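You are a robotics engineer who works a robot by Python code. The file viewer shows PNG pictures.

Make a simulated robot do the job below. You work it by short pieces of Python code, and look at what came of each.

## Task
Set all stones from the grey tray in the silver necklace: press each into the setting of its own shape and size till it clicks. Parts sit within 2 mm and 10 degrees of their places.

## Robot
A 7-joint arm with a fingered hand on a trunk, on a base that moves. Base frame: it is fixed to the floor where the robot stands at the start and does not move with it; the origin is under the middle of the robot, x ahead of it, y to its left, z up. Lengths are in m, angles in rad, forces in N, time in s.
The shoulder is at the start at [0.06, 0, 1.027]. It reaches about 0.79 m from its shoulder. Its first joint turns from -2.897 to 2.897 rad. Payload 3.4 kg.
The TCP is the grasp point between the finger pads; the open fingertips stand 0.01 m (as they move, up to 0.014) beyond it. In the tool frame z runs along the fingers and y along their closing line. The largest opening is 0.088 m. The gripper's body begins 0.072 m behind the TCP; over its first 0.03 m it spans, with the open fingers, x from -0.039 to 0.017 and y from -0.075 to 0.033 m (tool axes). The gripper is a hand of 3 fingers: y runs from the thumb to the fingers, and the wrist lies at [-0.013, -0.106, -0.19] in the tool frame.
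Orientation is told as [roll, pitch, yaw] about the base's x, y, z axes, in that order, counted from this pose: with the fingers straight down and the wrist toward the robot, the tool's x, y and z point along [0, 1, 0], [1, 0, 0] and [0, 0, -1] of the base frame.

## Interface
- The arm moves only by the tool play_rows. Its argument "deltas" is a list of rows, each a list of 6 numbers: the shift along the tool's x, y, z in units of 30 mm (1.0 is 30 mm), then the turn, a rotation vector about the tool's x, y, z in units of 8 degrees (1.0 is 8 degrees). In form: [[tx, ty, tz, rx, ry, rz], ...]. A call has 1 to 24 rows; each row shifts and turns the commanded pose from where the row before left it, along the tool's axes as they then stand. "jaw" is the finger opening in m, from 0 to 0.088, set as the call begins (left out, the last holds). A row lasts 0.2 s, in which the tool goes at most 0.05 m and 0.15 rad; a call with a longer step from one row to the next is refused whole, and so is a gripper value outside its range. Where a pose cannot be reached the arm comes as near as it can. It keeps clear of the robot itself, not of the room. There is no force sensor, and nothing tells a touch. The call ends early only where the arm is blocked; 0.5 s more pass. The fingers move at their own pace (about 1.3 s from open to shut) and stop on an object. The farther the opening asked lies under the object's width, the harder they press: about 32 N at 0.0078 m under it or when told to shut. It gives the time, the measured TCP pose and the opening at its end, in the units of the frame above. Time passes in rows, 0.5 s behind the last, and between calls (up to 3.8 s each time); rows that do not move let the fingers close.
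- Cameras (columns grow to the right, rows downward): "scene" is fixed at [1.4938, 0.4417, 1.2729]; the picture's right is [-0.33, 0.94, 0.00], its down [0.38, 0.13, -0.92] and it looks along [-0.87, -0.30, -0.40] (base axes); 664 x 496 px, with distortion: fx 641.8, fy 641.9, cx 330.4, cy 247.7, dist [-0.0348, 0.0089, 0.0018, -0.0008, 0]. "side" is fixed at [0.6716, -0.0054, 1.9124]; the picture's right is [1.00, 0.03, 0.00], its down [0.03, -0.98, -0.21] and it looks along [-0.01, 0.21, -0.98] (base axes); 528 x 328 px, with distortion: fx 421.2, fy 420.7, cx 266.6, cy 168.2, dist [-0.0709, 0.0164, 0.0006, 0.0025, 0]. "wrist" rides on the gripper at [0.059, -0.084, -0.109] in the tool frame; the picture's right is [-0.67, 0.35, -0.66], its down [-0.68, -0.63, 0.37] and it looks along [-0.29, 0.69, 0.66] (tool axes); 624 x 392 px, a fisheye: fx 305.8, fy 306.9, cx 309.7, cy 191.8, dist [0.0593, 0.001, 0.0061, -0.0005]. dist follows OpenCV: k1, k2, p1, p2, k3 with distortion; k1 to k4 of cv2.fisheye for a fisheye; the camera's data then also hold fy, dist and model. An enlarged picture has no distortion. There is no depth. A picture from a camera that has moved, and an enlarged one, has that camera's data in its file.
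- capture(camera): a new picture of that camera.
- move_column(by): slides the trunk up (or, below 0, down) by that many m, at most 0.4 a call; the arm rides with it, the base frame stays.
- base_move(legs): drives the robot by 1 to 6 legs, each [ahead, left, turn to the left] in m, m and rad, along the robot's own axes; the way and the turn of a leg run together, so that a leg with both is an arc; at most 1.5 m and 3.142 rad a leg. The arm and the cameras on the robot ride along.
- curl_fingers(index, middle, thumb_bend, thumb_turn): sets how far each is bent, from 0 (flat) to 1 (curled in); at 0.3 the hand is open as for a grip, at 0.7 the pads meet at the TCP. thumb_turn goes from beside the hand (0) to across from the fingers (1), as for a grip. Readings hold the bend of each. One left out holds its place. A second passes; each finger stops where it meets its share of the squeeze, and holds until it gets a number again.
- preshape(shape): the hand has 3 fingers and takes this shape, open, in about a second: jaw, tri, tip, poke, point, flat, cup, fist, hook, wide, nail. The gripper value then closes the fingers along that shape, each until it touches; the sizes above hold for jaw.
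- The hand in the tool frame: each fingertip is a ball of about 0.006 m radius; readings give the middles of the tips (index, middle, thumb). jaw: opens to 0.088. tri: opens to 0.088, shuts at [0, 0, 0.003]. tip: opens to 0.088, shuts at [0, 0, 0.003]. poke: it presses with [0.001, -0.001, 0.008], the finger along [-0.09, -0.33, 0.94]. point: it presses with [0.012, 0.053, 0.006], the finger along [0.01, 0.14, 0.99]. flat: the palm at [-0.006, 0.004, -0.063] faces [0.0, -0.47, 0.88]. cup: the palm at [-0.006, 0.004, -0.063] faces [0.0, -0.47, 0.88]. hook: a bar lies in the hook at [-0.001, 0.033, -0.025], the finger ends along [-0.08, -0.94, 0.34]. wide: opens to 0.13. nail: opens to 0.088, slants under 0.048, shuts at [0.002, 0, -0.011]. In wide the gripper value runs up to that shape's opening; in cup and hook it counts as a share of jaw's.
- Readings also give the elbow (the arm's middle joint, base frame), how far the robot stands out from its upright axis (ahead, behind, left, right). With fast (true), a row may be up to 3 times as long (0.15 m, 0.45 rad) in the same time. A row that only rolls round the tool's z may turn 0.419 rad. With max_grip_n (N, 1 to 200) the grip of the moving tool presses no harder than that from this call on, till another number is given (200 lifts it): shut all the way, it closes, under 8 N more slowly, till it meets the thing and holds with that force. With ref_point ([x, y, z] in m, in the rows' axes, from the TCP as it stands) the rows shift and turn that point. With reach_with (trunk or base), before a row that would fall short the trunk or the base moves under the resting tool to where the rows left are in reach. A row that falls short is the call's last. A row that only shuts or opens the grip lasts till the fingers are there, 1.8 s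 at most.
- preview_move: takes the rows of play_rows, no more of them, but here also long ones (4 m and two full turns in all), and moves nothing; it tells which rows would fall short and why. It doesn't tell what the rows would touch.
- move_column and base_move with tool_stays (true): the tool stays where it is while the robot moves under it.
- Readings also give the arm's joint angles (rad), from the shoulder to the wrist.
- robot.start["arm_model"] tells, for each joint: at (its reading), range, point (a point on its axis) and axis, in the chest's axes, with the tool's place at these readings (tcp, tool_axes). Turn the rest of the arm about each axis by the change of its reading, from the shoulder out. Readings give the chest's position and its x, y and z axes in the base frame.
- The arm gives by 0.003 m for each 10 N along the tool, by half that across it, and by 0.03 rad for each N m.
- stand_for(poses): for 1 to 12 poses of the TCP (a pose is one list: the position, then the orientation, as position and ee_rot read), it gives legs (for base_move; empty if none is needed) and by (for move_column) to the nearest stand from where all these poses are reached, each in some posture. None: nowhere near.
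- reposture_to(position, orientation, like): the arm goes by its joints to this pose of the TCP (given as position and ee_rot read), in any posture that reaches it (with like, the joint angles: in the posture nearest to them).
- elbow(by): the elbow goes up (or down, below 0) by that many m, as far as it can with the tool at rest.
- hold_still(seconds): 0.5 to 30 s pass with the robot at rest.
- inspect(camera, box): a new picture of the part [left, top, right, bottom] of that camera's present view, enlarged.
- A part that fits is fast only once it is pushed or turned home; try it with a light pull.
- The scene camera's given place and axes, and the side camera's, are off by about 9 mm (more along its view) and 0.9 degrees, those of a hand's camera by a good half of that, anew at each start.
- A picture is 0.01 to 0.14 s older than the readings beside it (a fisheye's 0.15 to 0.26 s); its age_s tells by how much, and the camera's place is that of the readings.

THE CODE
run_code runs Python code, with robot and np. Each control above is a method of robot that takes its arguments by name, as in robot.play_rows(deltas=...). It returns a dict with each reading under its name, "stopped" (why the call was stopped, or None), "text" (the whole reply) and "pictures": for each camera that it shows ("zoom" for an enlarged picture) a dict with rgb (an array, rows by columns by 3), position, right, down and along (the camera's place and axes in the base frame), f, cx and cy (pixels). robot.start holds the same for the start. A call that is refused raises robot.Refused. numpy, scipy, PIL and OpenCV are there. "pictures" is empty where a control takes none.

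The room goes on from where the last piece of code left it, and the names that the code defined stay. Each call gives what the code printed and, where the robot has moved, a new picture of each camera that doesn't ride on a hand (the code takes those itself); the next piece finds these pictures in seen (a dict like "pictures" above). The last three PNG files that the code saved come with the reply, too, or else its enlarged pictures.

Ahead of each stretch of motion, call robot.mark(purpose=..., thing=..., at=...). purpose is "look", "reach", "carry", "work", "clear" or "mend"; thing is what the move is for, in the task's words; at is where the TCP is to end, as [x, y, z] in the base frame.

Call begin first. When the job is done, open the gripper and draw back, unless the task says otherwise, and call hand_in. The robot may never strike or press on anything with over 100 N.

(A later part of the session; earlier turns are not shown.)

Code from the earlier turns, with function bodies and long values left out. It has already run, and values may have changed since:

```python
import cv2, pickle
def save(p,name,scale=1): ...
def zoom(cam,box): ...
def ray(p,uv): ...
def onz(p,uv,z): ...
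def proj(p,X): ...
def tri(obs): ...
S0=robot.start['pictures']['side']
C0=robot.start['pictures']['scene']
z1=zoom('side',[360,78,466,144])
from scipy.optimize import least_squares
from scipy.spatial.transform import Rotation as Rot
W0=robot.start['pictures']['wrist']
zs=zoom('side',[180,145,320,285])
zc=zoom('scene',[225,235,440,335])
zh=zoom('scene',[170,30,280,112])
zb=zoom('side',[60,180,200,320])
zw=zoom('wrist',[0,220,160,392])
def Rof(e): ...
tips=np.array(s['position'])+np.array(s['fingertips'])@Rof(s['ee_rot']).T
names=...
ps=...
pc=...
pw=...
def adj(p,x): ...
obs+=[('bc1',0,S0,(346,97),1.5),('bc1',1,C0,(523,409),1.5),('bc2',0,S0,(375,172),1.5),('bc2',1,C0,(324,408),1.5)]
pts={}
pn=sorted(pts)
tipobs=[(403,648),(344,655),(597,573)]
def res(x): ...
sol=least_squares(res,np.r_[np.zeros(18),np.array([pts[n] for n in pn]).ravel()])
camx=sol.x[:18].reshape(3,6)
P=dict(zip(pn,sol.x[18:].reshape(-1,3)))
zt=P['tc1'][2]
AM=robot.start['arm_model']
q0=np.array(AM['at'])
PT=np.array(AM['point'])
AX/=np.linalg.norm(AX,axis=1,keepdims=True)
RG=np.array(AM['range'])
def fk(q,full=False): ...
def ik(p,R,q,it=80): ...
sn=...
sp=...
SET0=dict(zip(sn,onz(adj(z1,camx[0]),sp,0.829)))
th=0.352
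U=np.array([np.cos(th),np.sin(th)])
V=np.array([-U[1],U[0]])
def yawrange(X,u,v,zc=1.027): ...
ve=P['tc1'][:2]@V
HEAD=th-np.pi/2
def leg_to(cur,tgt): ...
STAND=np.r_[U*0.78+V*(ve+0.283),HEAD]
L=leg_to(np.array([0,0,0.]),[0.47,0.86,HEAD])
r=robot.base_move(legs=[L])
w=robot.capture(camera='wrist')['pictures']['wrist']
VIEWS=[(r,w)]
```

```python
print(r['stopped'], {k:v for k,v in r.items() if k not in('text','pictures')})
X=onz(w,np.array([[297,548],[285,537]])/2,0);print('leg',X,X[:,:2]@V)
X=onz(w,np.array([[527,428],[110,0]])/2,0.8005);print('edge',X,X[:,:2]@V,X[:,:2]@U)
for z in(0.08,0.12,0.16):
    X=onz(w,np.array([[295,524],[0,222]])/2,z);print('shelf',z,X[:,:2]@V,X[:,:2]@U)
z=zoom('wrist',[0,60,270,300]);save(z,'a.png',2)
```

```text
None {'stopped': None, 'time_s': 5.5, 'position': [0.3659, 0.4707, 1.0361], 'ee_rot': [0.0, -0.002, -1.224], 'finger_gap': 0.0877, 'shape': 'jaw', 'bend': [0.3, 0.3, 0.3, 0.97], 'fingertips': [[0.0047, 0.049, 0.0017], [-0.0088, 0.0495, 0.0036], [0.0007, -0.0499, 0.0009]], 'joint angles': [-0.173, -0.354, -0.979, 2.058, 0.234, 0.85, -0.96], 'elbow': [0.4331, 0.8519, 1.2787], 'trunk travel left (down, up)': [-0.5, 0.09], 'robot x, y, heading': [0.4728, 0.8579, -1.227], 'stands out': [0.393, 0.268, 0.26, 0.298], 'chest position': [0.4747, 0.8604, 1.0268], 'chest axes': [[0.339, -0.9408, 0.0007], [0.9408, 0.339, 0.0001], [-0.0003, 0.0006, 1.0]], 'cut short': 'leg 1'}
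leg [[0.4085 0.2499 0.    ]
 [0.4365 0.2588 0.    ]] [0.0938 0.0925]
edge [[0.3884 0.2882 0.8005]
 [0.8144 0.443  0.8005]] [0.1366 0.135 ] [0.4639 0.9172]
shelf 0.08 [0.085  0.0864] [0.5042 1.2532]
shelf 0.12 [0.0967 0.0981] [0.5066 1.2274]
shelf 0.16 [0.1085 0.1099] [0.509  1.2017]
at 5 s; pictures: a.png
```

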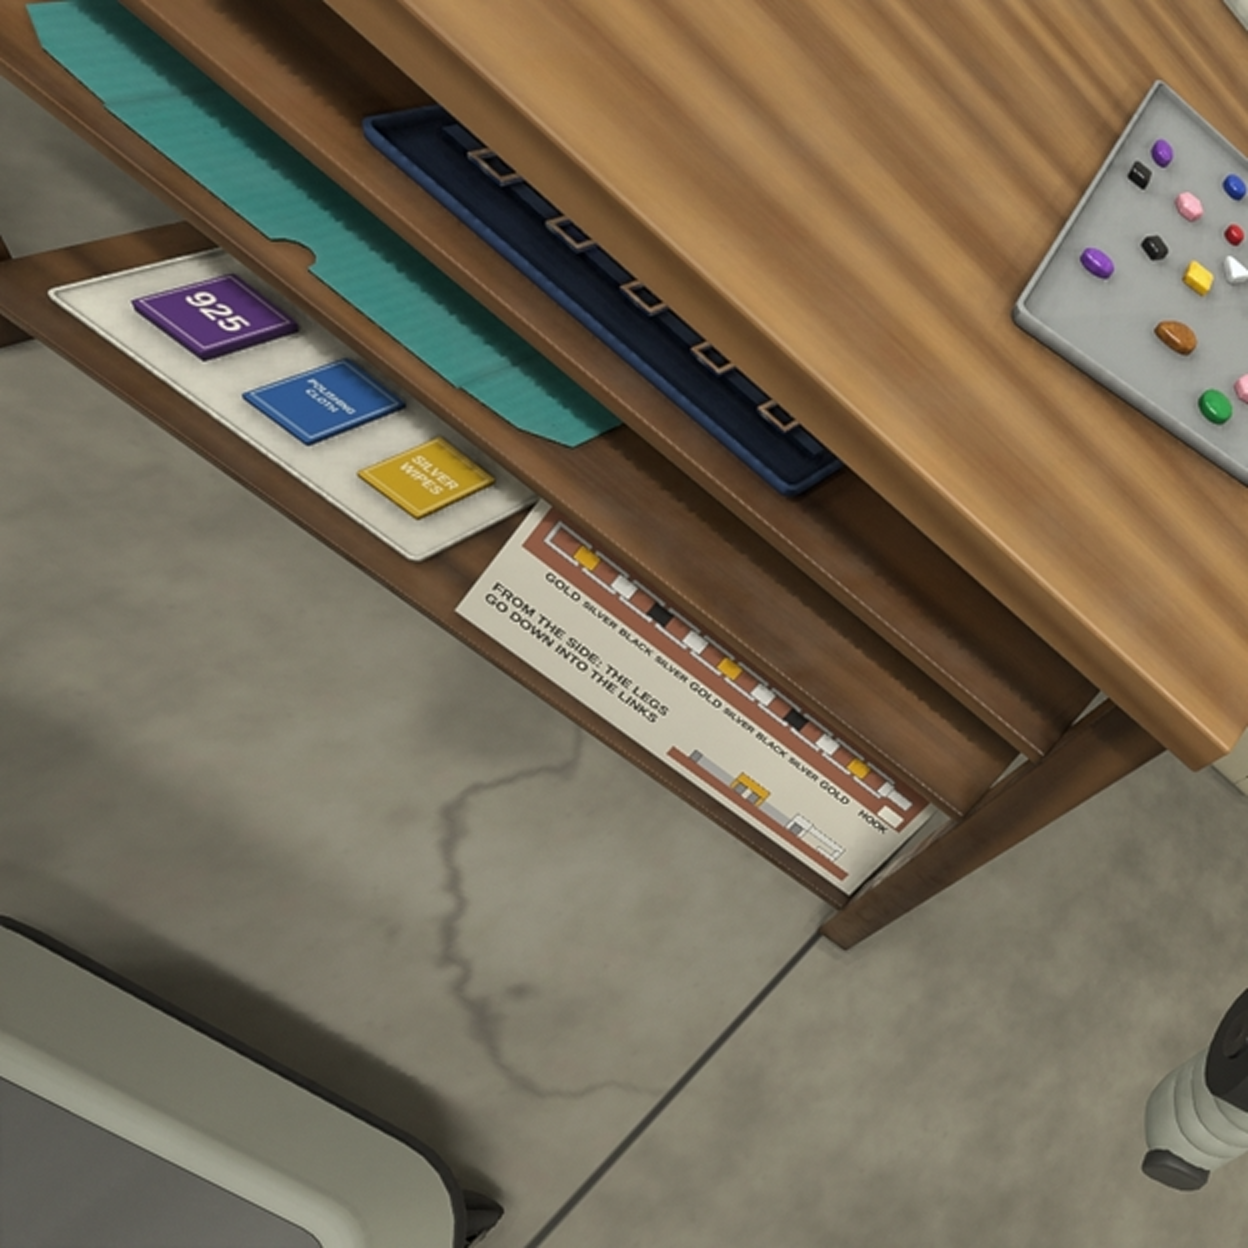

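```python
ZV=[(r,zoom('wrist',[195,5,325,145]))]
STAND=np.r_[U*0.78+V*0.412,HEAD]
cur=np.r_[r['chest position'][:2],-1.225]
L=leg_to(cur,STAND);print(L)
robot.mark(purpose='reach',thing='stones in the grey tray (drive to the side of the table)',at=[0.48,0.27,1.036])
r=robot.base_move(legs=[L]);print(r['text'])
w=robot.capture(camera='wrist')['pictures']['wrist'];save(w,'a.png',2)
VIEWS.append((r,w))
```

```text
[0.23186163137927615, 0.03848049846177231, 0.006203673205103399]
time_s: 7.5
position: [0.4861, 0.264, 1.0361]
ee_rot: [0.001, -0.002, -1.219]
finger_gap: 0.0877
shape: jaw
bend: [0.3, 0.3, 0.3, 0.97]
fingertips: [[0.0047, 0.049, 0.0017], [-0.0088, 0.0495, 0.0036], [0.0007, -0.0499, 0.0009]]
joint angles: [-0.173, -0.354, -0.979, 2.058, 0.234, 0.85, -0.96]
elbow: [0.5514, 0.6447, 1.2772]
trunk travel left (down, up): [-0.5, 0.09]
robot x, y, heading: [0.59, 0.6527, -1.214]
stands out: [0.393, 0.275, 0.274, 0.298]
chest position: [0.5901, 0.6545, 1.0257]
chest axes: [[0.3448, -0.9387, 0.0006], [0.9387, 0.3448, -0.0002], [0.0, 0.0007, 1.0]]
at 7 s; pictures: scene, side, a.png
```

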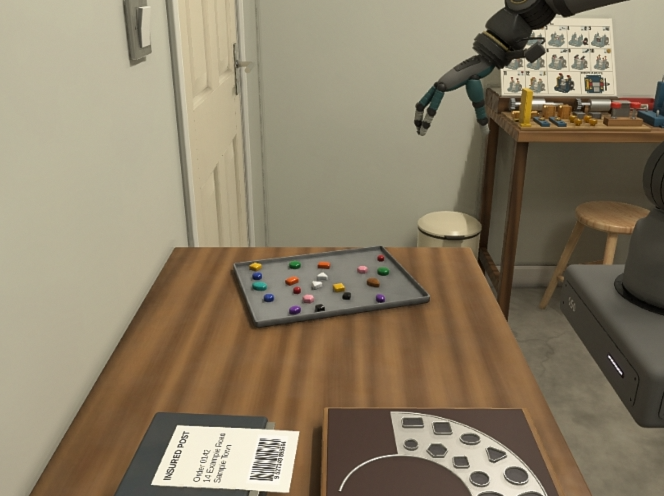

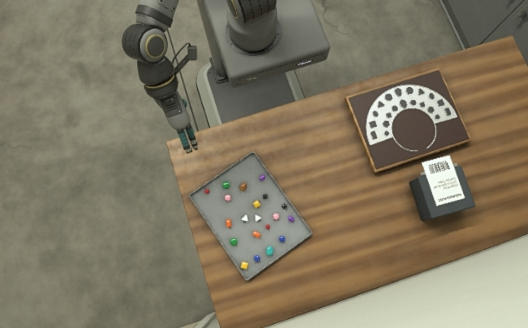

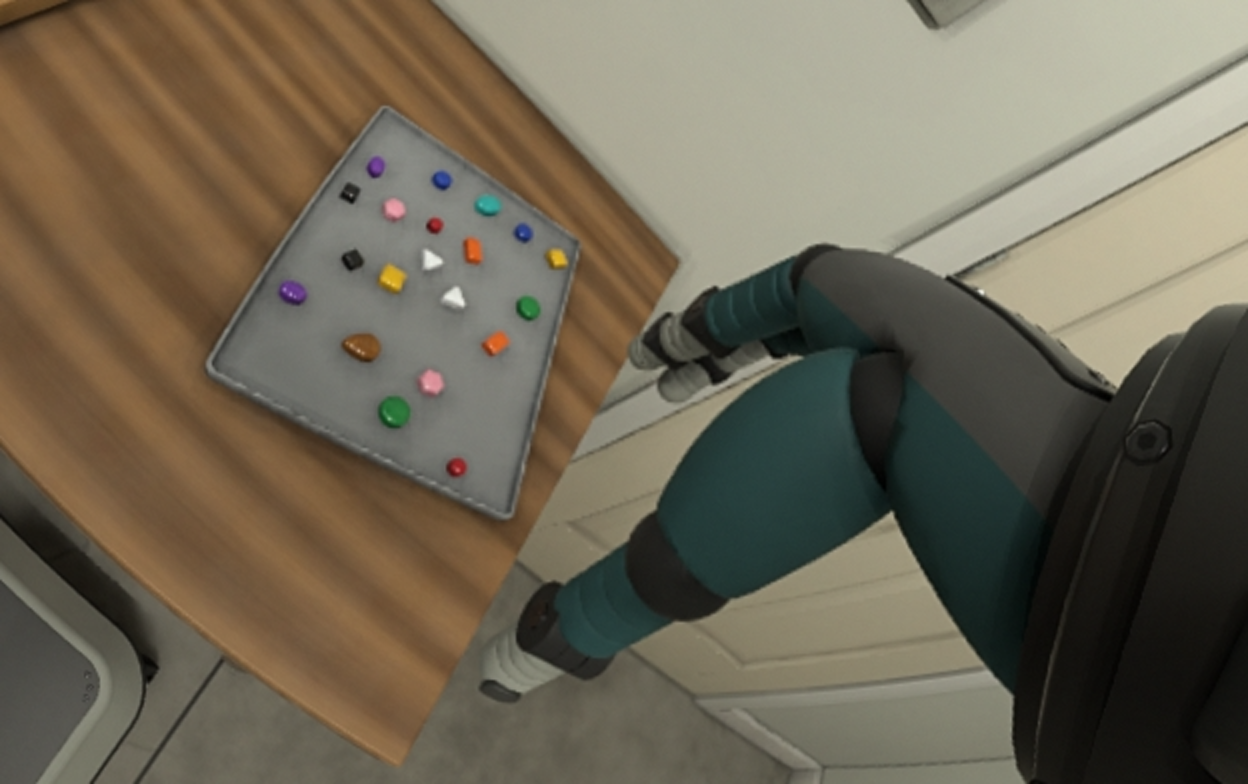

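```python
w1=w
def zoomat(cam,base,X,half):
    uv=proj(base,X)[0];H,W=base['rgb'].shape[:2]
    hw,hh=half if np.ndim(half) else (half,half)
    return zoom(cam,[float(max(0,uv[0]-hw)),float(max(0,uv[1]-hh)),float(min(W,uv[0]+hw)),float(min(H,uv[1]+hh))])
def crop(p,X,h,out=None):
    u,v=proj(p,X)[0];k=(out or 2*h)/(2*h)
    M=np.array([[k,0,k*(h-u)],[0,k,k*(h-v)]])
    return cv2.warpAffine(p['rgb'],M,(int(2*h*k),)*2,flags=cv2.INTER_CUBIC)
def sheet(ims,nc):
    ims=list(ims)
    while len(ims)%nc: ims.append(np.zeros_like(ims[0]))
    return np.vstack([np.hstack(ims[i:i+nc]) for i in range(0,len(ims),nc)])
ZS={};ZC={};ZW1={}
for n in names:
    ZS[n]=zoomat('side',adj(S0,camx[0]),P[n],(44,27));ZC[n]=zoomat('scene',adj(C0,camx[1]),P[n],(55,41));ZW1[n]=zoomat('wrist',w1,P[n],(52,52))
print({a:b for a,b in ZW1[n].items() if a!='rgb'},ZW1[n]['rgb'].shape)
save(sheet([crop(adj(ZS[n],camx[0]),P[n],42,240) for n in names],5),'a.png')
save(sheet([crop(ZW1[n],P[n],90,240) for n in names],5),'b.png')
save(sheet([crop(adj(ZC[n],camx[1]),P[n],62,240) for n in names],5),'c.png')
```

```text
{'position': array([0.5139, 0.3631, 1.1452]), 'right': array([-0.5097, -0.5577,  0.655 ]), 'down': array([-0.8599,  0.354 , -0.3677]), 'along': array([-0.0269, -0.7508, -0.6601]), 'f': 1722.2, 'cx': 508.0, 'cy': 680.0, 'age_s': 0.24} (624, 624, 3)
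at 7 s; pictures: a.png, b.png, c.png
```

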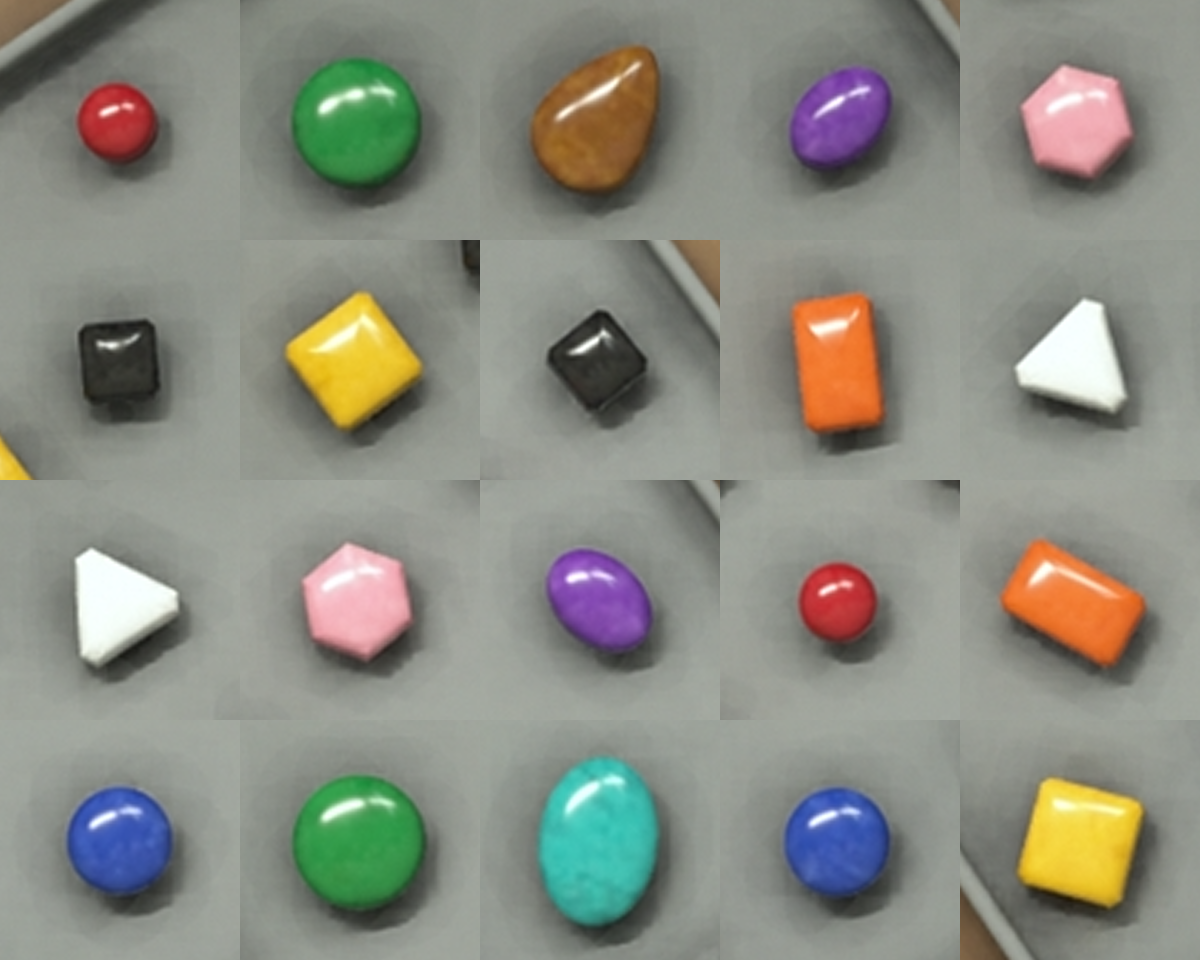

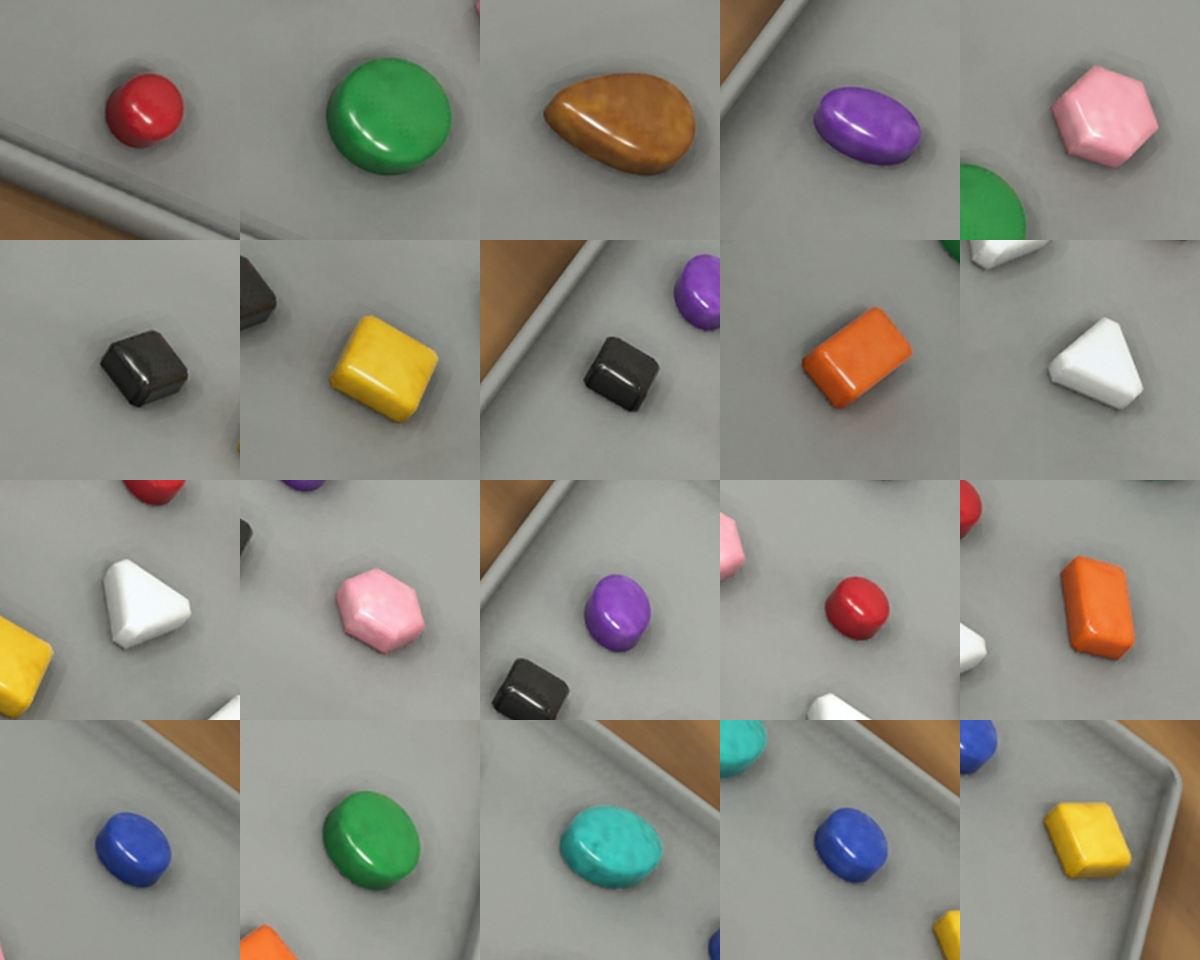

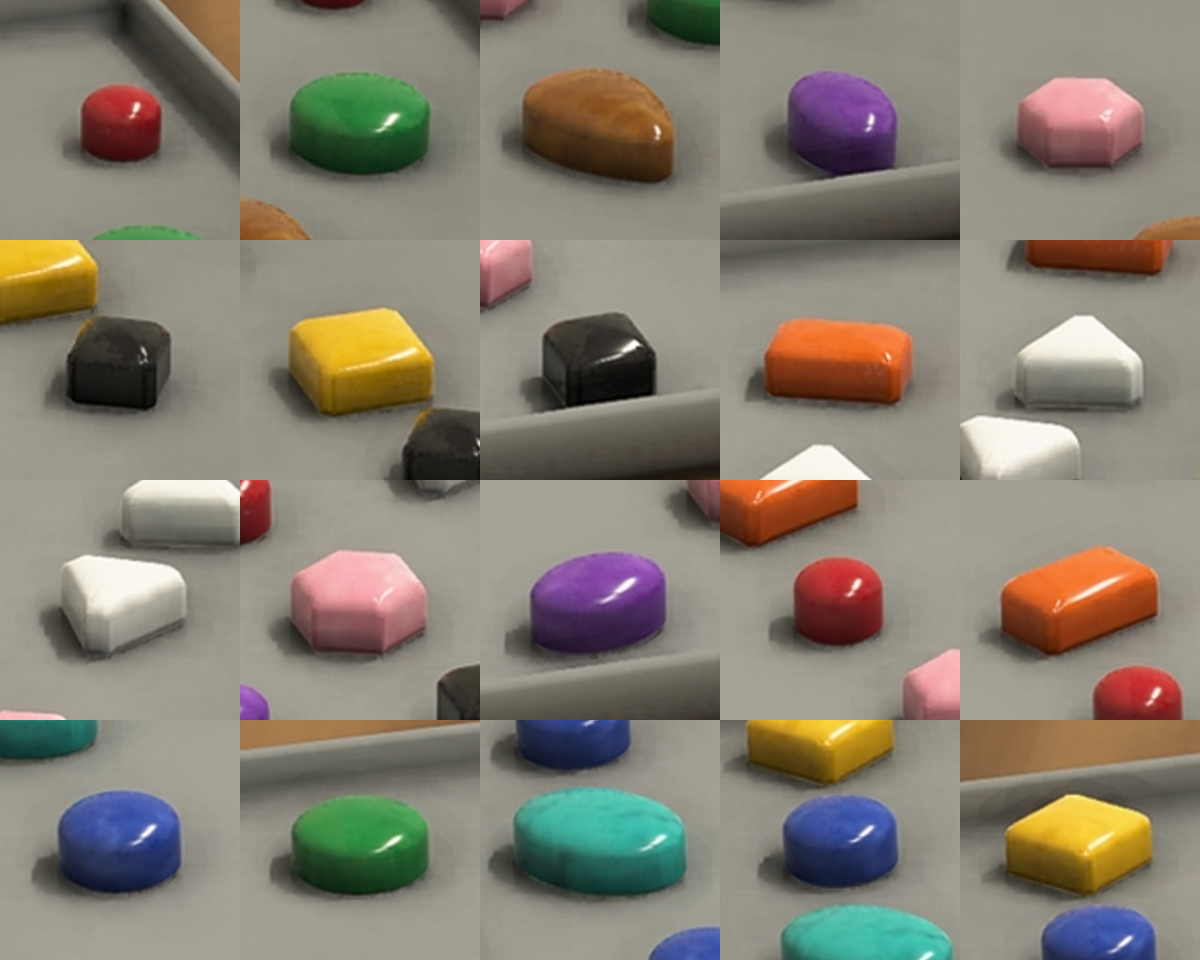

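```python
from scipy.ndimage import map_coordinates, gaussian_filter1d, gaussian_filter
from scipy.spatial import ConvexHull
import time
kind=lambda n:n.rstrip('12')
SH=dict(red=[12.],green=[20.],blue=[16.],purple=[18.,13.],teal=[26.,18.],pink=[16.],black=[12.,12.,1.3],yellow=[17.,17.,1.5],orange=[21.,13.,1.5],white=[6.3,9.8],brown=[26.,17.5,0.3,0.0])
PROF=[6.5,8.2,0.85,9.0,0.6]
def outline(k,s,off=0.):
    t=np.linspace(0,2*np.pi,48,endpoint=False)
    if k in('red','green','blue'): o=np.c_[np.cos(t),np.sin(t)]*s[0]/2
    elif k in('purple','teal'): o=np.c_[np.cos(t)*s[0]/2,np.sin(t)*s[1]/2]
    elif k=='pink': a=np.arange(6)*np.pi/3+np.pi/6;o=np.c_[np.cos(a),np.sin(a)]*s[0]/2/np.cos(np.pi/6)
    elif k in('black','yellow','orange'):
        a,b,c=s[0]/2,(s[1] if k=='orange' else s[0])/2,s[2]
        o=np.array([[a,b-c],[a-c,b],[-a+c,b],[-a,b-c],[-a,-b+c],[-a+c,-b],[a-c,-b],[a,-b+c]])
    elif k=='white':
        ri,rc=s;hw=(2*ri-rc)/np.sqrt(3);o=[]
        for a in np.arange(3)*2*np.pi/3:
            R=np.array([[np.cos(a),-np.sin(a)],[np.sin(a),np.cos(a)]]);o+=[R@[rc,-hw],R@[rc,hw]]
        o=np.array(o)
    elif k=='brown': o=np.c_[np.cos(t)*s[0]/2,np.sin(t)*s[1]/2*(1-s[2]*np.cos(t)-s[3]*np.cos(t)**2)]
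    if off:
        e=np.roll(o,-1,0)-o;n=np.c_[e[:,1],-e[:,0]];n/=np.linalg.norm(n,axis=1,keepdims=True);m=np.roll(n,1,0)
        o=o+off*(n+m)/(1+(n*m).sum(1,keepdims=True))
    return o/1000
def body(k,s=None,prof=None):
    o=outline(k,SH[k] if s is None else s);p=PROF if prof is None else prof
    return np.vstack([np.c_[o*sc,np.full(len(o),z/1000)] for z,sc in((0,1),(p[0],1),(p[1],p[2]),(p[3],p[4]))])
def Rz(a): c,s=np.cos(a),np.sin(a);return np.array([[c,-s,0],[s,c,0],[0,0,1.]])
def score(p,k):
    key='_sc'+k
    if key in p: return p[key]
    lab=cv2.cvtColor(p['rgb'].astype(np.float32)/255,cv2.COLOR_RGB2Lab)
    hue=dict(red=32,green=142,blue=292,purple=313,teal=185,pink=8,yellow=86,orange=52,brown=66)
    if k=='black': s=-lab[...,0]
    elif k=='white': s=lab[...,0]
    else:
        a=np.radians(hue[k]);s=lab[...,1]*np.cos(a)+lab[...,2]*np.sin(a)
    p[key]=s;return s
def edges(p,k,uv,rng,step=3.,sg=1.0,thr=1.5):
    h=uv[ConvexHull(uv).vertices];e=np.roll(h,-1,0)-h;l=np.linalg.norm(e,axis=1);cl=np.r_[0,np.cumsum(l)]
    t=np.arange(0,cl[-1],step);i=np.searchsorted(cl,t,side='right')-1
    q=h[i]+e[i]*((t-cl[i])/l[i])[:,None];n=np.c_[e[i,1],-e[i,0]]/l[i,None]
    d=np.arange(-rng-3,rng+3.01,0.25);tn=np.c_[-n[:,1],n[:,0]];S=score(p,k);v=0
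    for o in(-1,0,1):
        xy=q[:,None]+n[:,None]*d[None,:,None]+tn[:,None]*o
        v=v+map_coordinates(S,[xy[...,1],xy[...,0]],order=1,mode='nearest')/3
    g=-gaussian_filter1d(v,sg*4,axis=1,order=1)*4
    g[:,np.abs(d)>rng]=-9
    j=g.argmax(1);gm=g[np.arange(len(j)),j];H,W=S.shape
    ok=(gm>thr)&(np.abs(d[j])<rng-.3)&(q[:,0]>3)&(q[:,1]>3)&(q[:,0]<W-4)&(q[:,1]<H-4)
    return (q+n*d[j][:,None])[ok],n[ok]
def supres(uv,E,N): return (E*N).sum(1)-(uv@N.T).max(0)
def drawhull(im,uv,c=(255,0,255),k=1):
    h=uv[ConvexHull(uv).vertices];cv2.polylines(im,[np.round(((h+.5)*k-.5)*16).astype(np.int32)],True,c,1,cv2.LINE_AA,4)
yaw0=dict(brown=57,purple1=47,pink1=45,black1=3,yellow1=38,black2=42,orange1=97,white1=72,white2=3,pink2=7,purple2=-45,orange2=-30,teal=83,yellow2=-10)
ST={n:np.array([P[n][0],P[n][1],np.radians(yaw0.get(n,0))]) for n in names}
ZT=0.8055
def verts(n,st=None,z=None,s=None,prof=None):
    st=ST[n] if st is None else st
    return body(kind(n),s,prof)@Rz(st[2]).T+[st[0],st[1],ZT if z is None else z]
# coarse: per-picture 2D shift + yaw
cams=dict(s=camx[0].copy(),c=camx[1].copy(),w=np.zeros(6))
PIC=dict(s=ZS,c=ZC,w=ZW1)
cen=[]
for n in names:
    if kind(n) in('black','white'): continue
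    p=ZW1[n];S=score(p,kind(n));m=(S>12).astype(np.uint8);nl,lb,stt,cc=cv2.connectedComponentsWithStats(m);u=proj(p,P[n])[0]
    j=1+np.argmin(np.linalg.norm(cc[1:]-u,axis=1)+1e3*(stt[1:,4]<500));cen.append((n,cc[j]))
cams['w']=least_squares(lambda x:np.r_[np.concatenate([proj(adj(ZW1[n],x),P[n])[0]-c for n,c in cen]),x[:3]/.004,x[3:]/.006],np.zeros(6),loss='soft_l1').x
print(cams['w'])
def fitall(rng,freeshape):
    global ZT,PROF
    E={(c,n):edges(PIC[c][n],kind(n),proj(adj(PIC[c][n],cams[c]),verts(n)),rng*(0.6 if c=='s' else 1)) for c in 'scw' for n in names}
    ks=list(SH);x0=np.r_[np.concatenate([cams[c] for c in 'scw']),ZT,np.concatenate([ST[n] for n in names]),PROF,np.concatenate([SH[k] for k in ks])]
    def un(x):
        cm=dict(zip('scw',x[:18].reshape(3,6)));st=dict(zip(names,x[19:79].reshape(20,3)));sh={};i=84
        for k in ks: sh[k]=x[i:i+len(SH[k])];i+=len(SH[k])
        return cm,x[18],st,x[79:84],sh
    def f(x):
        cm,z,st,pr,sh=un(x);r=[]
        for n in names:
            Vv=verts(n,st[n],z,sh[kind(n)],pr)
            for c in 'scw': r.append(supres(proj(adj(PIC[c][n],cm[c]),Vv),*E[c,n])*2)
        r.append((x[79:]-x0[79:])*(1 if freeshape else 1e3));r.append((x[21:79:3]-x0[21:79:3])*np.array([1e3 if kind(n) in('red','green','blue') else 1 for n in names]))
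        r.append((cm['s']-camx[0])/.002);r.append((cm['c']-camx[1])/.002);r.append(cm['w']/.003)
        return np.concatenate(r)
    s=least_squares(f,x0,loss='cauchy',x_scale='jac',max_nfev=10,f_scale=max(1,rng/2))
    cm,ZT,st,pr,sh=un(s.x);cams.update(cm);ST.update(st);PROF=list(pr);SH.update({k:list(v) for k,v in sh.items()})
    return np.median(np.abs(s.fun))/2
t=time.time()
print(fitall(8,False),time.time()-t)
print(fitall(5,True),time.time()-t)
print(ZT,np.array(PROF));print({k:np.round(v,2) for k,v in SH.items()})
```

```text
[-0.0001  0.0067  0.0034  0.0009 -0.0052 -0.0043]
1.440887542091616 2.452136516571045
0.33578815440750986 4.714346170425415
0.8059102852931371 [5.912  7.6118 0.7858 8.4138 0.5289]
{'red': array([11.51]), 'green': array([19.54]), 'blue': array([15.58]), 'purple': array([17.62, 12.52]), 'teal': array([24.74, 17.81]), 'pink': array([15.27]), 'black': array([11.66, 12.  ,  1.17]), 'yellow': array([15.6, 17. ,  1. ]), 'orange': array([17.78,  9.59, -0.64]), 'white': array([5.74, 9.23]), 'brown': array([24.52, 16.61,  0.35,  0.03])}
at 7 s; pictures: none, as the robot has not moved
```

```python
def overlay(p,Vv,h,out=240,extra=None):
    X=Vv.mean(0);im=crop(p,X,h,out).copy();u=proj(p,X)[0];k=out/(2*h)
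    uv=(proj(p,Vv)-u+h)*k;drawhull(im,uv);return im
SH['orange']=[20.5,12.5,1.3];SH['yellow']=[16.5,16.5,1.3]
for n in('orange1','orange2','yellow1','yellow2'): ST[n]=np.array([P[n][0],P[n][1],np.radians(yaw0[n])])
def hue(p,X):
    lab=cv2.cvtColor(p['rgb'].astype(np.float32)/255,cv2.COLOR_RGB2Lab);u=proj(p,X)[0].astype(int);v=np.median(lab[u[1]-12:u[1]+12,u[0]-12:u[0]+12].reshape(-1,3),0);return np.round([v[0],np.hypot(v[1],v[2]),np.degrees(np.arctan2(v[2],v[1]))])
print({n:hue(adj(ZW1[n],cams['w']),P[n]) for n in names})
print(fitall(6,False),fitall(4,True),fitall(3,True))
print(ZT,np.array(PROF));print({k:np.round(v,2) for k,v in SH.items()})
for c,f,h in(('s','a',42),('w','b',70),('c','c',62)):
    save(sheet([overlay(adj(PIC[c][n],cams[c]),verts(n),h) for n in names],5),f+'.png')
```

```text
{'red1': array([41., 60., 30.], dtype=float32), 'green1': array([ 54.,  52., 144.], dtype=float32), 'brown': array([45., 38., 65.], dtype=float32), 'purple1': array([ 42.,  59., -46.], dtype=float32), 'pink1': array([78., 26., 11.], dtype=float32), 'black1': array([ 23.,   3., 108.], dtype=float32), 'yellow1': array([78., 69., 91.], dtype=float32), 'black2': array([ 22.,   3., 102.], dtype=float32), 'orange1': array([58., 64., 53.], dtype=float32), 'white1': array([  95.,    2., -141.], dtype=float32), 'white2': array([  98.,    2., -130.], dtype=float32), 'pink2': array([84., 22.,  6.], dtype=float32), 'purple2': array([ 46.,  65., -46.], dtype=float32), 'red2': array([47., 66., 30.], dtype=float32), 'orange2': array([64., 68., 54.], dtype=float32), 'blue1': array([ 38.,  54., -68.], dtype=float32), 'green2': array([ 58.,  56., 145.], dtype=float32), 'teal': array([  71.,   37., -173.], dtype=float32), 'blue2': array([ 40.,  55., -69.], dtype=float32), 'yellow2': array([86.,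 71., 93.], dtype=float32)}
0.4004932393353897 0.28915808667733245 0.23138232933996505
0.8085346175572541 [5.8684 7.2071 0.8618 7.7629 0.7378]
{'red': array([11.55]), 'green': array([19.58]), 'blue': array([15.59]), 'purple': array([17.64, 12.59]), 'teal': array([24.82, 17.88]), 'pink': array([15.28]), 'black': array([11.58, 12.  ,  1.04]), 'yellow': array([15.77, 16.5 ,  1.19]), 'orange': array([19.5 , 11.46,  0.97]), 'white': array([5.7 , 9.23]), 'brown': array([24.49, 16.54,  0.37, -0.  ])}
at 7 s; pictures: a.png, b.png, c.png
```

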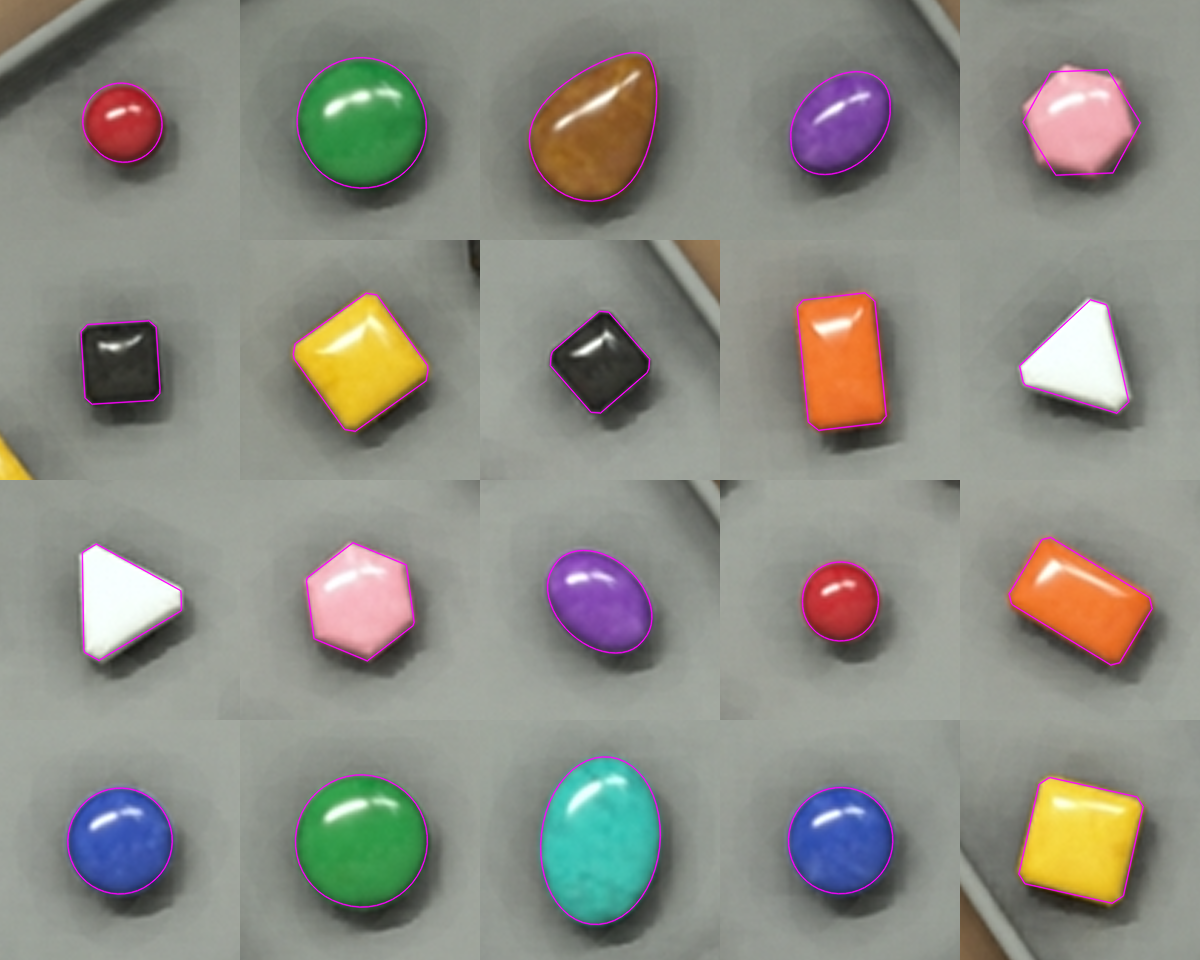

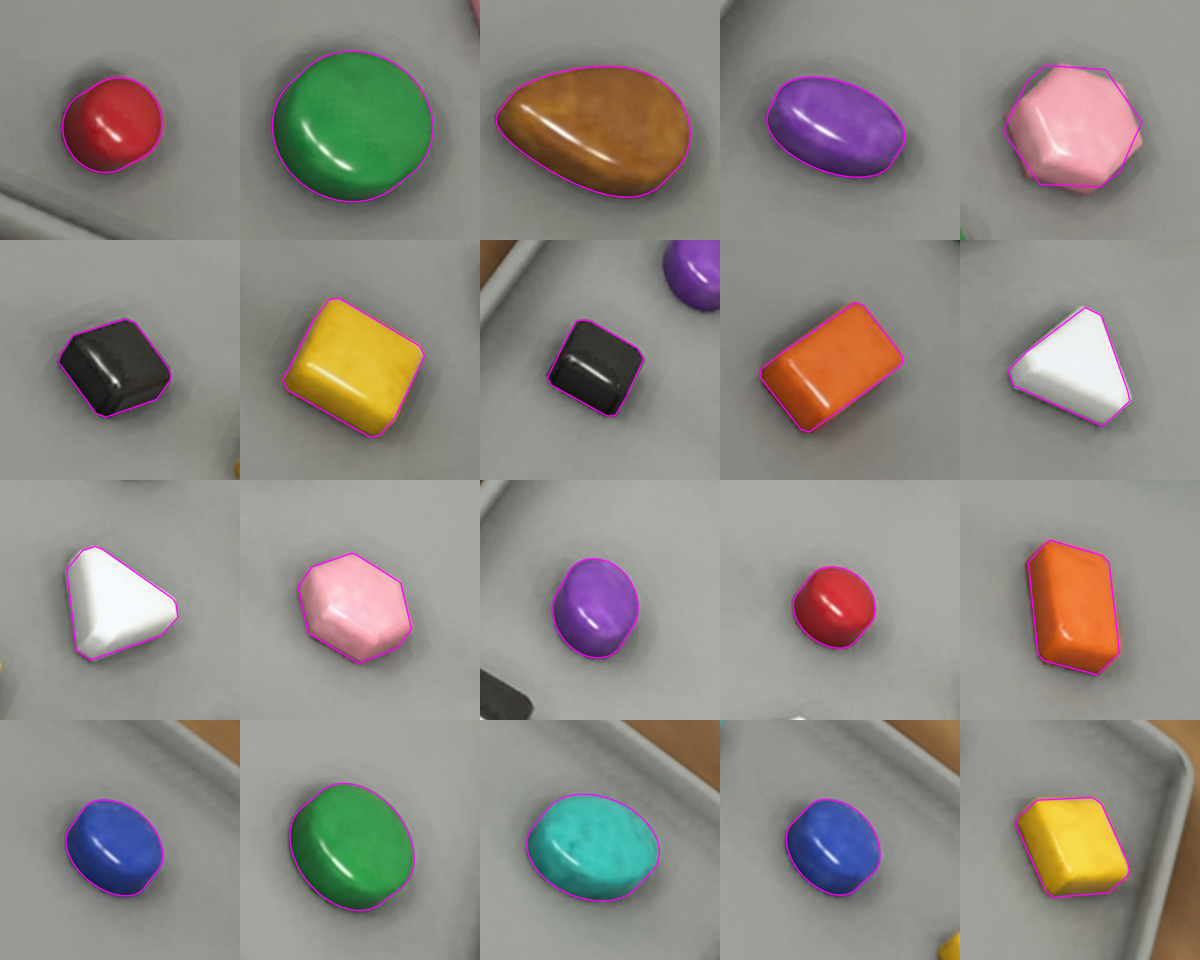

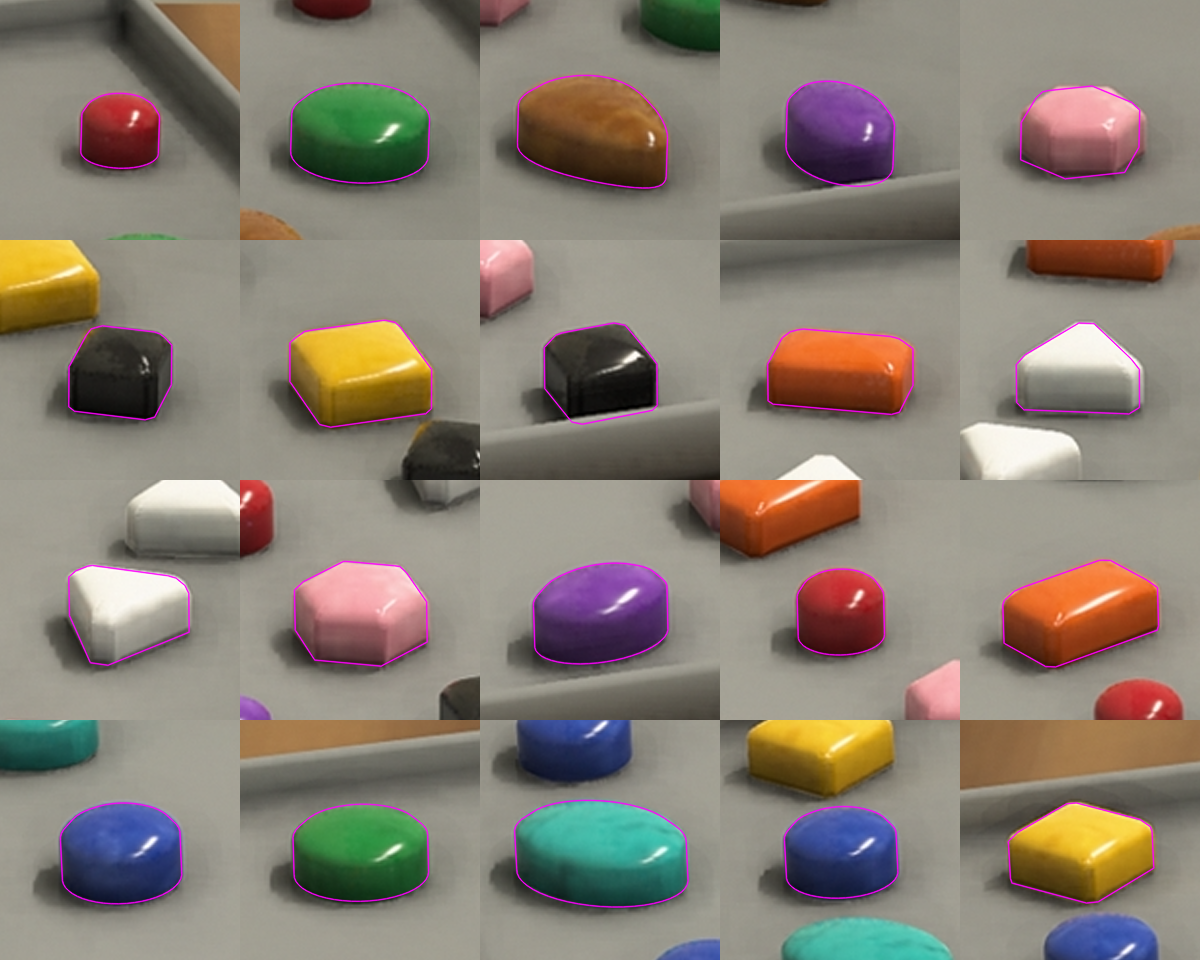

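```python
ST['pink1'][2]=np.radians(14)
print(fitall(5,True),fitall(3,True))
print(ZT,np.array(PROF));print({k:np.round(v,2) for k,v in SH.items()},cams)
for n in names: print(n,ST[n][:2],round(np.degrees(ST[n][2]),1))
SETz=dict(zip(sn,onz(adj(z1,cams['s']),sp,0.829)))
ZSS={n:zoomat('side',adj(S0,cams['s']),SETz[n],(44,27)) for n in sn}
save(sheet([crop(adj(ZSS[n],cams['s']),SETz[n],42,240) for n in sn],5),'a.png')
ZCa=zoom('scene',[392,412,502,494]);save(ZCa,'b.png',2)
ZCb=zoom('scene',[440,414,550,496])
z=zoom('side',[366,112,454,166]);save(z,'c.png',2)
```

```text
0.24346986636325596 0.22485883953044716
0.8164595524116228 [5.7097 7.0175 0.884  7.918  0.6635]
{'red': array([11.45]), 'green': array([19.42]), 'blue': array([15.45]), 'purple': array([17.49, 12.49]), 'teal': array([24.58, 17.71]), 'pink': array([15.25]), 'black': array([11.52, 12.  ,  1.06]), 'yellow': array([15.51, 16.5 ,  1.04]), 'orange': array([19.36, 11.47,  1.03]), 'white': array([5.73, 9.18]), 'brown': array([24.25, 16.44,  0.37, -0.  ])} {'s': array([-0.0049,  0.0038,  0.0006, -0.0058, -0.0028,  0.0064]), 'c': array([-0.0115, -0.0055, -0.0051, -0.005 ,  0.0074,  0.0218]), 'w': array([-0.0043,  0.0037,  0.0109,  0.0025, -0.0031, -0.0032])}
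red1 [0.5065 0.1604] -0.0
green1 [0.5557 0.179 ] -0.0
brown [0.6021 0.177 ] 58.1
purple1 [0.6503 0.2021] 45.3
pink1 [0.5621 0.145 ] 15.0
black1 [0.6599 0.1519] 6.6
yellow1 [0.6385 0.1312] 38.1
black2 [0.7107 0.128 ] 42.6
orange1 [0.5681 0.0792] 99.5
white1 [0.6104 0.0926] 75.7
white2 [0.6423 0.0949] 3.3
pink2 [0.6896 0.1009] 9.9
purple2 [0.7289 0.0961] -40.4
red2 [0.6696 0.0737] 0.0
orange2 [0.6415 0.0529] -28.3
blue1 [0.7072 0.0436] -0.0
green2 [0.5832 0.0324] 0.0
teal [0.6763 0.0125] 85.2
blue2 [ 0.6446 -0.0074] 0.0
yellow2 [ 0.6137 -0.0261] -10.7
at 7 s; pictures: a.png, b.png, c.png
```

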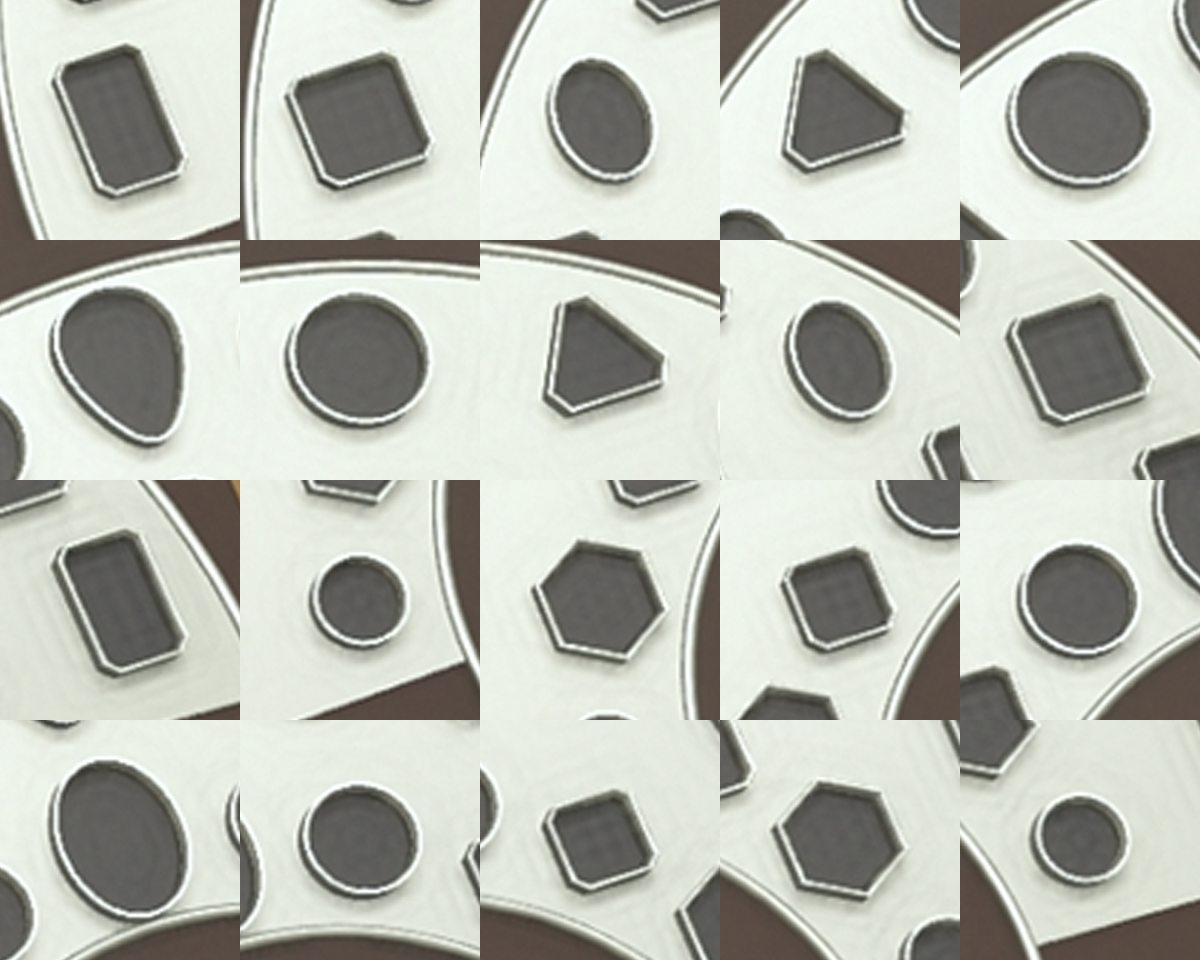

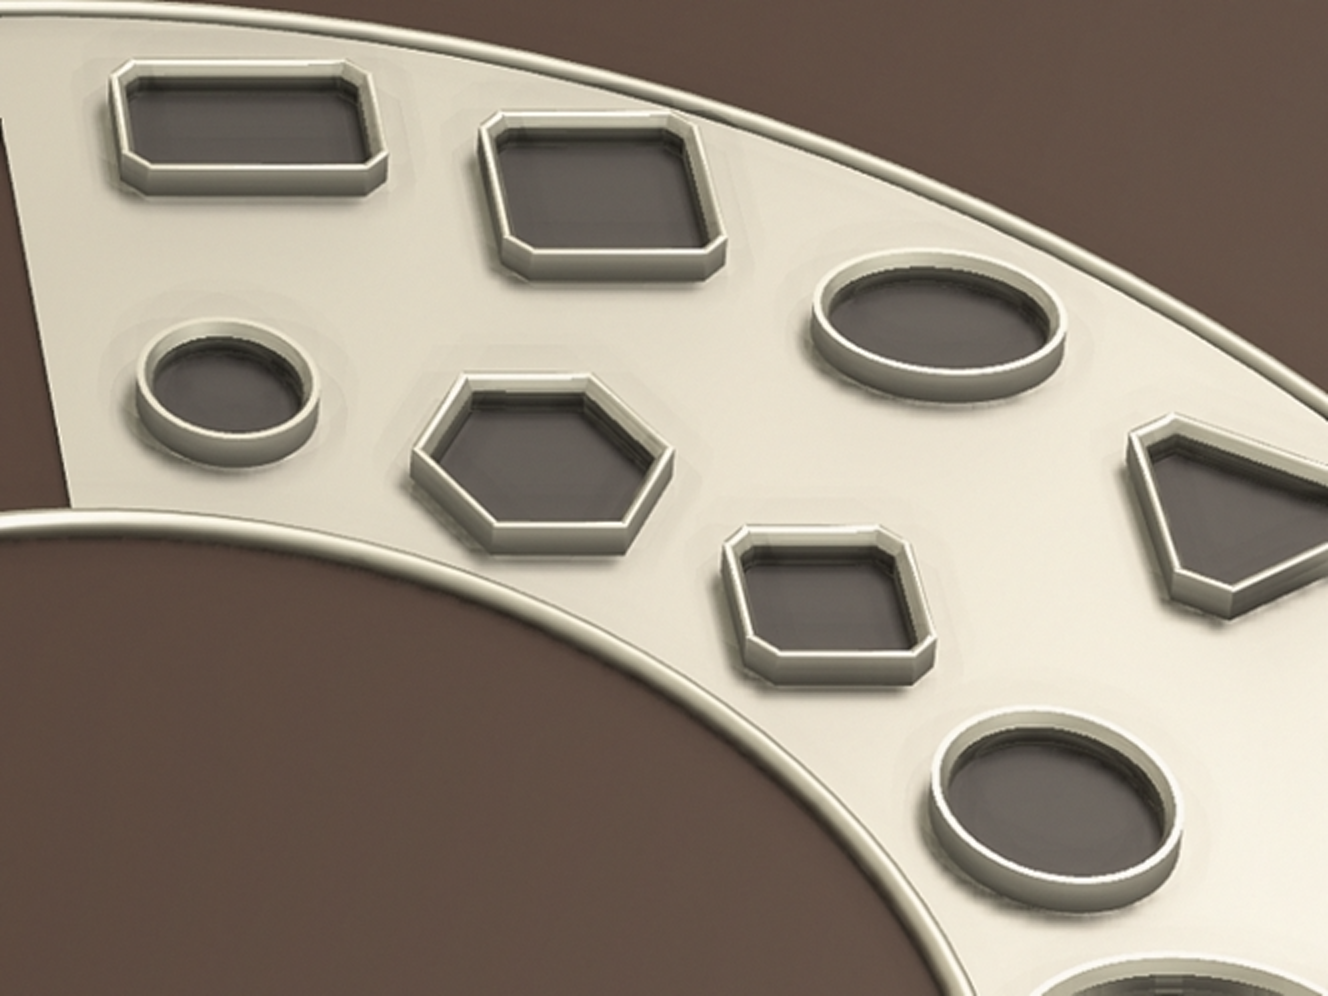

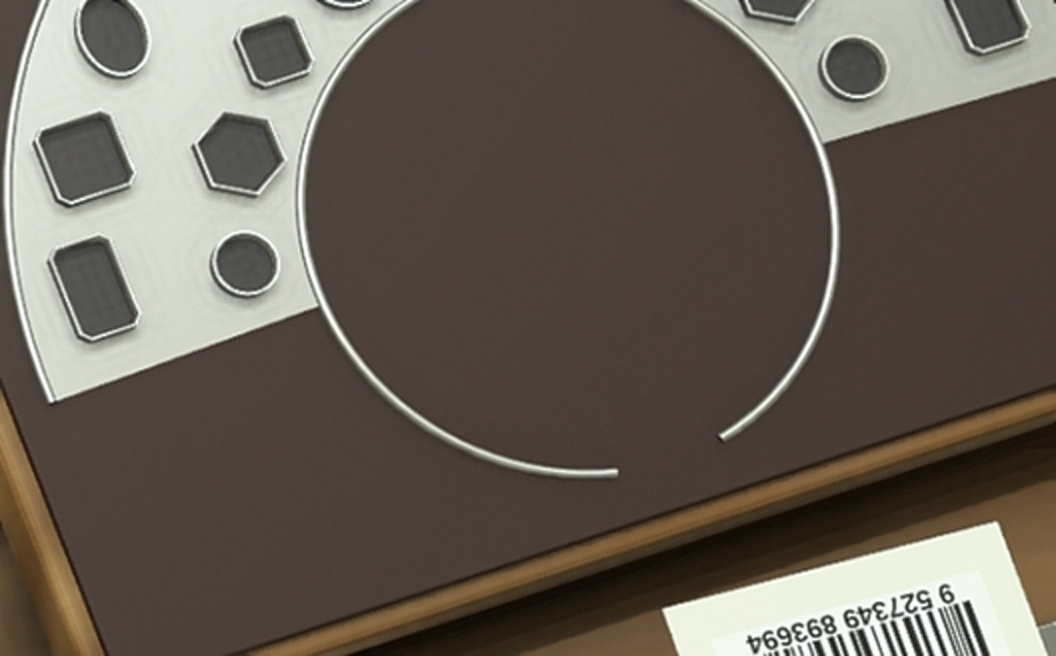

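```python
def toolpose(r): return np.array(r['position']),Rof(r['ee_rot'])
def camR(p): return np.array([p['right'],p['down'],p['along']]).T
Ms=[]
for rr,ww in [(robot.start,W0)]+VIEWS:
    p_,R_=toolpose(rr);Ms.append((R_.T@(ww['position']-p_),Rot.from_matrix(R_.T@camR(ww))))
    print(Ms[-1][0],Ms[-1][1].as_rotvec())
Mt=np.mean([m[0] for m in Ms],0);MR=Rot.concatenate([m[1] for m in Ms]).mean().as_matrix()
def intool(p,x=None):
    q={k:v for k,v in p.items()};x=np.zeros(6) if x is None else x
    R=Rot.from_rotvec(x[3:]).as_matrix()@MR
    q['position']=Mt+x[:3];q['right'],q['down'],q['along']=R.T
    return q
TIPV=[]
def tipviews(r):
    out=[]
    for i in (0,1,2):
        z=zoomat('wrist',intool(w1),np.array(r['fingertips'][i]),(52,52));out.append(z)
    TIPV.append((r,out));return out
o1=tipviews(r)
robot.mark(purpose='reach',thing='green round stone',at=[0.556,0.179,0.815])
r=robot.preshape(shape='tip');print(r['text'])
o2=tipviews(r)
def marktips(z,r):
    im=z['rgb'].copy();q=intool(z)
    for t in r['fingertips']:
        u=proj(q,t)[0];d=(np.array(t)-q['position'])@q['along']
        cv2.circle(im,(int(u[0]),int(u[1])),int(q['f']*.006/d),(255,0,255),1)
    return cv2.resize(im,(500,500))
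save(sheet([marktips(z,rr) for rr,o in TIPV for z in o],3),'a.png')
save(zoom('scene',[400,40,530,140]),'b.png',1.5)
save(robot.capture(camera='wrist')['pictures']['wrist'],'c.png',2)
```

```text
[ 0.0595 -0.0828 -0.1091] [-0.7249  0.8197  2.2836]
[ 0.0614 -0.0838 -0.1109] [-0.7247  0.8185  2.2821]
[ 0.0604 -0.0832 -0.1092] [-0.7245  0.8173  2.2829]
time_s: 8.4
position: [0.4859, 0.2643, 1.0362]
ee_rot: [0.001, -0.002, -1.219]
finger_gap: 0.086
shape: tip
bend: [0.31, 0.9, 0.3, 0.97]
fingertips: [[0.0001, 0.0477, 0.0023], [-0.0079, -0.0022, -0.0365], [0.0007, -0.0499, 0.0009]]
joint angles: [-0.173, -0.354, -0.979, 2.058, 0.234, 0.85, -0.96]
elbow: [0.5514, 0.6447, 1.2772]
trunk travel left (down, up): [-0.5, 0.09]
robot x, y, heading: [0.5899, 0.6529, -1.214]
stands out: [0.385, 0.275, 0.274, 0.298]
chest position: [0.5899, 0.6548, 1.0257]
chest axes: [[0.3448, -0.9387, 0.0008], [0.9387, 0.3448, -0.0002], [-0.0001, 0.0008, 1.0]]
at 8 s; pictures: scene, side, a.png, b.png, c.png
```

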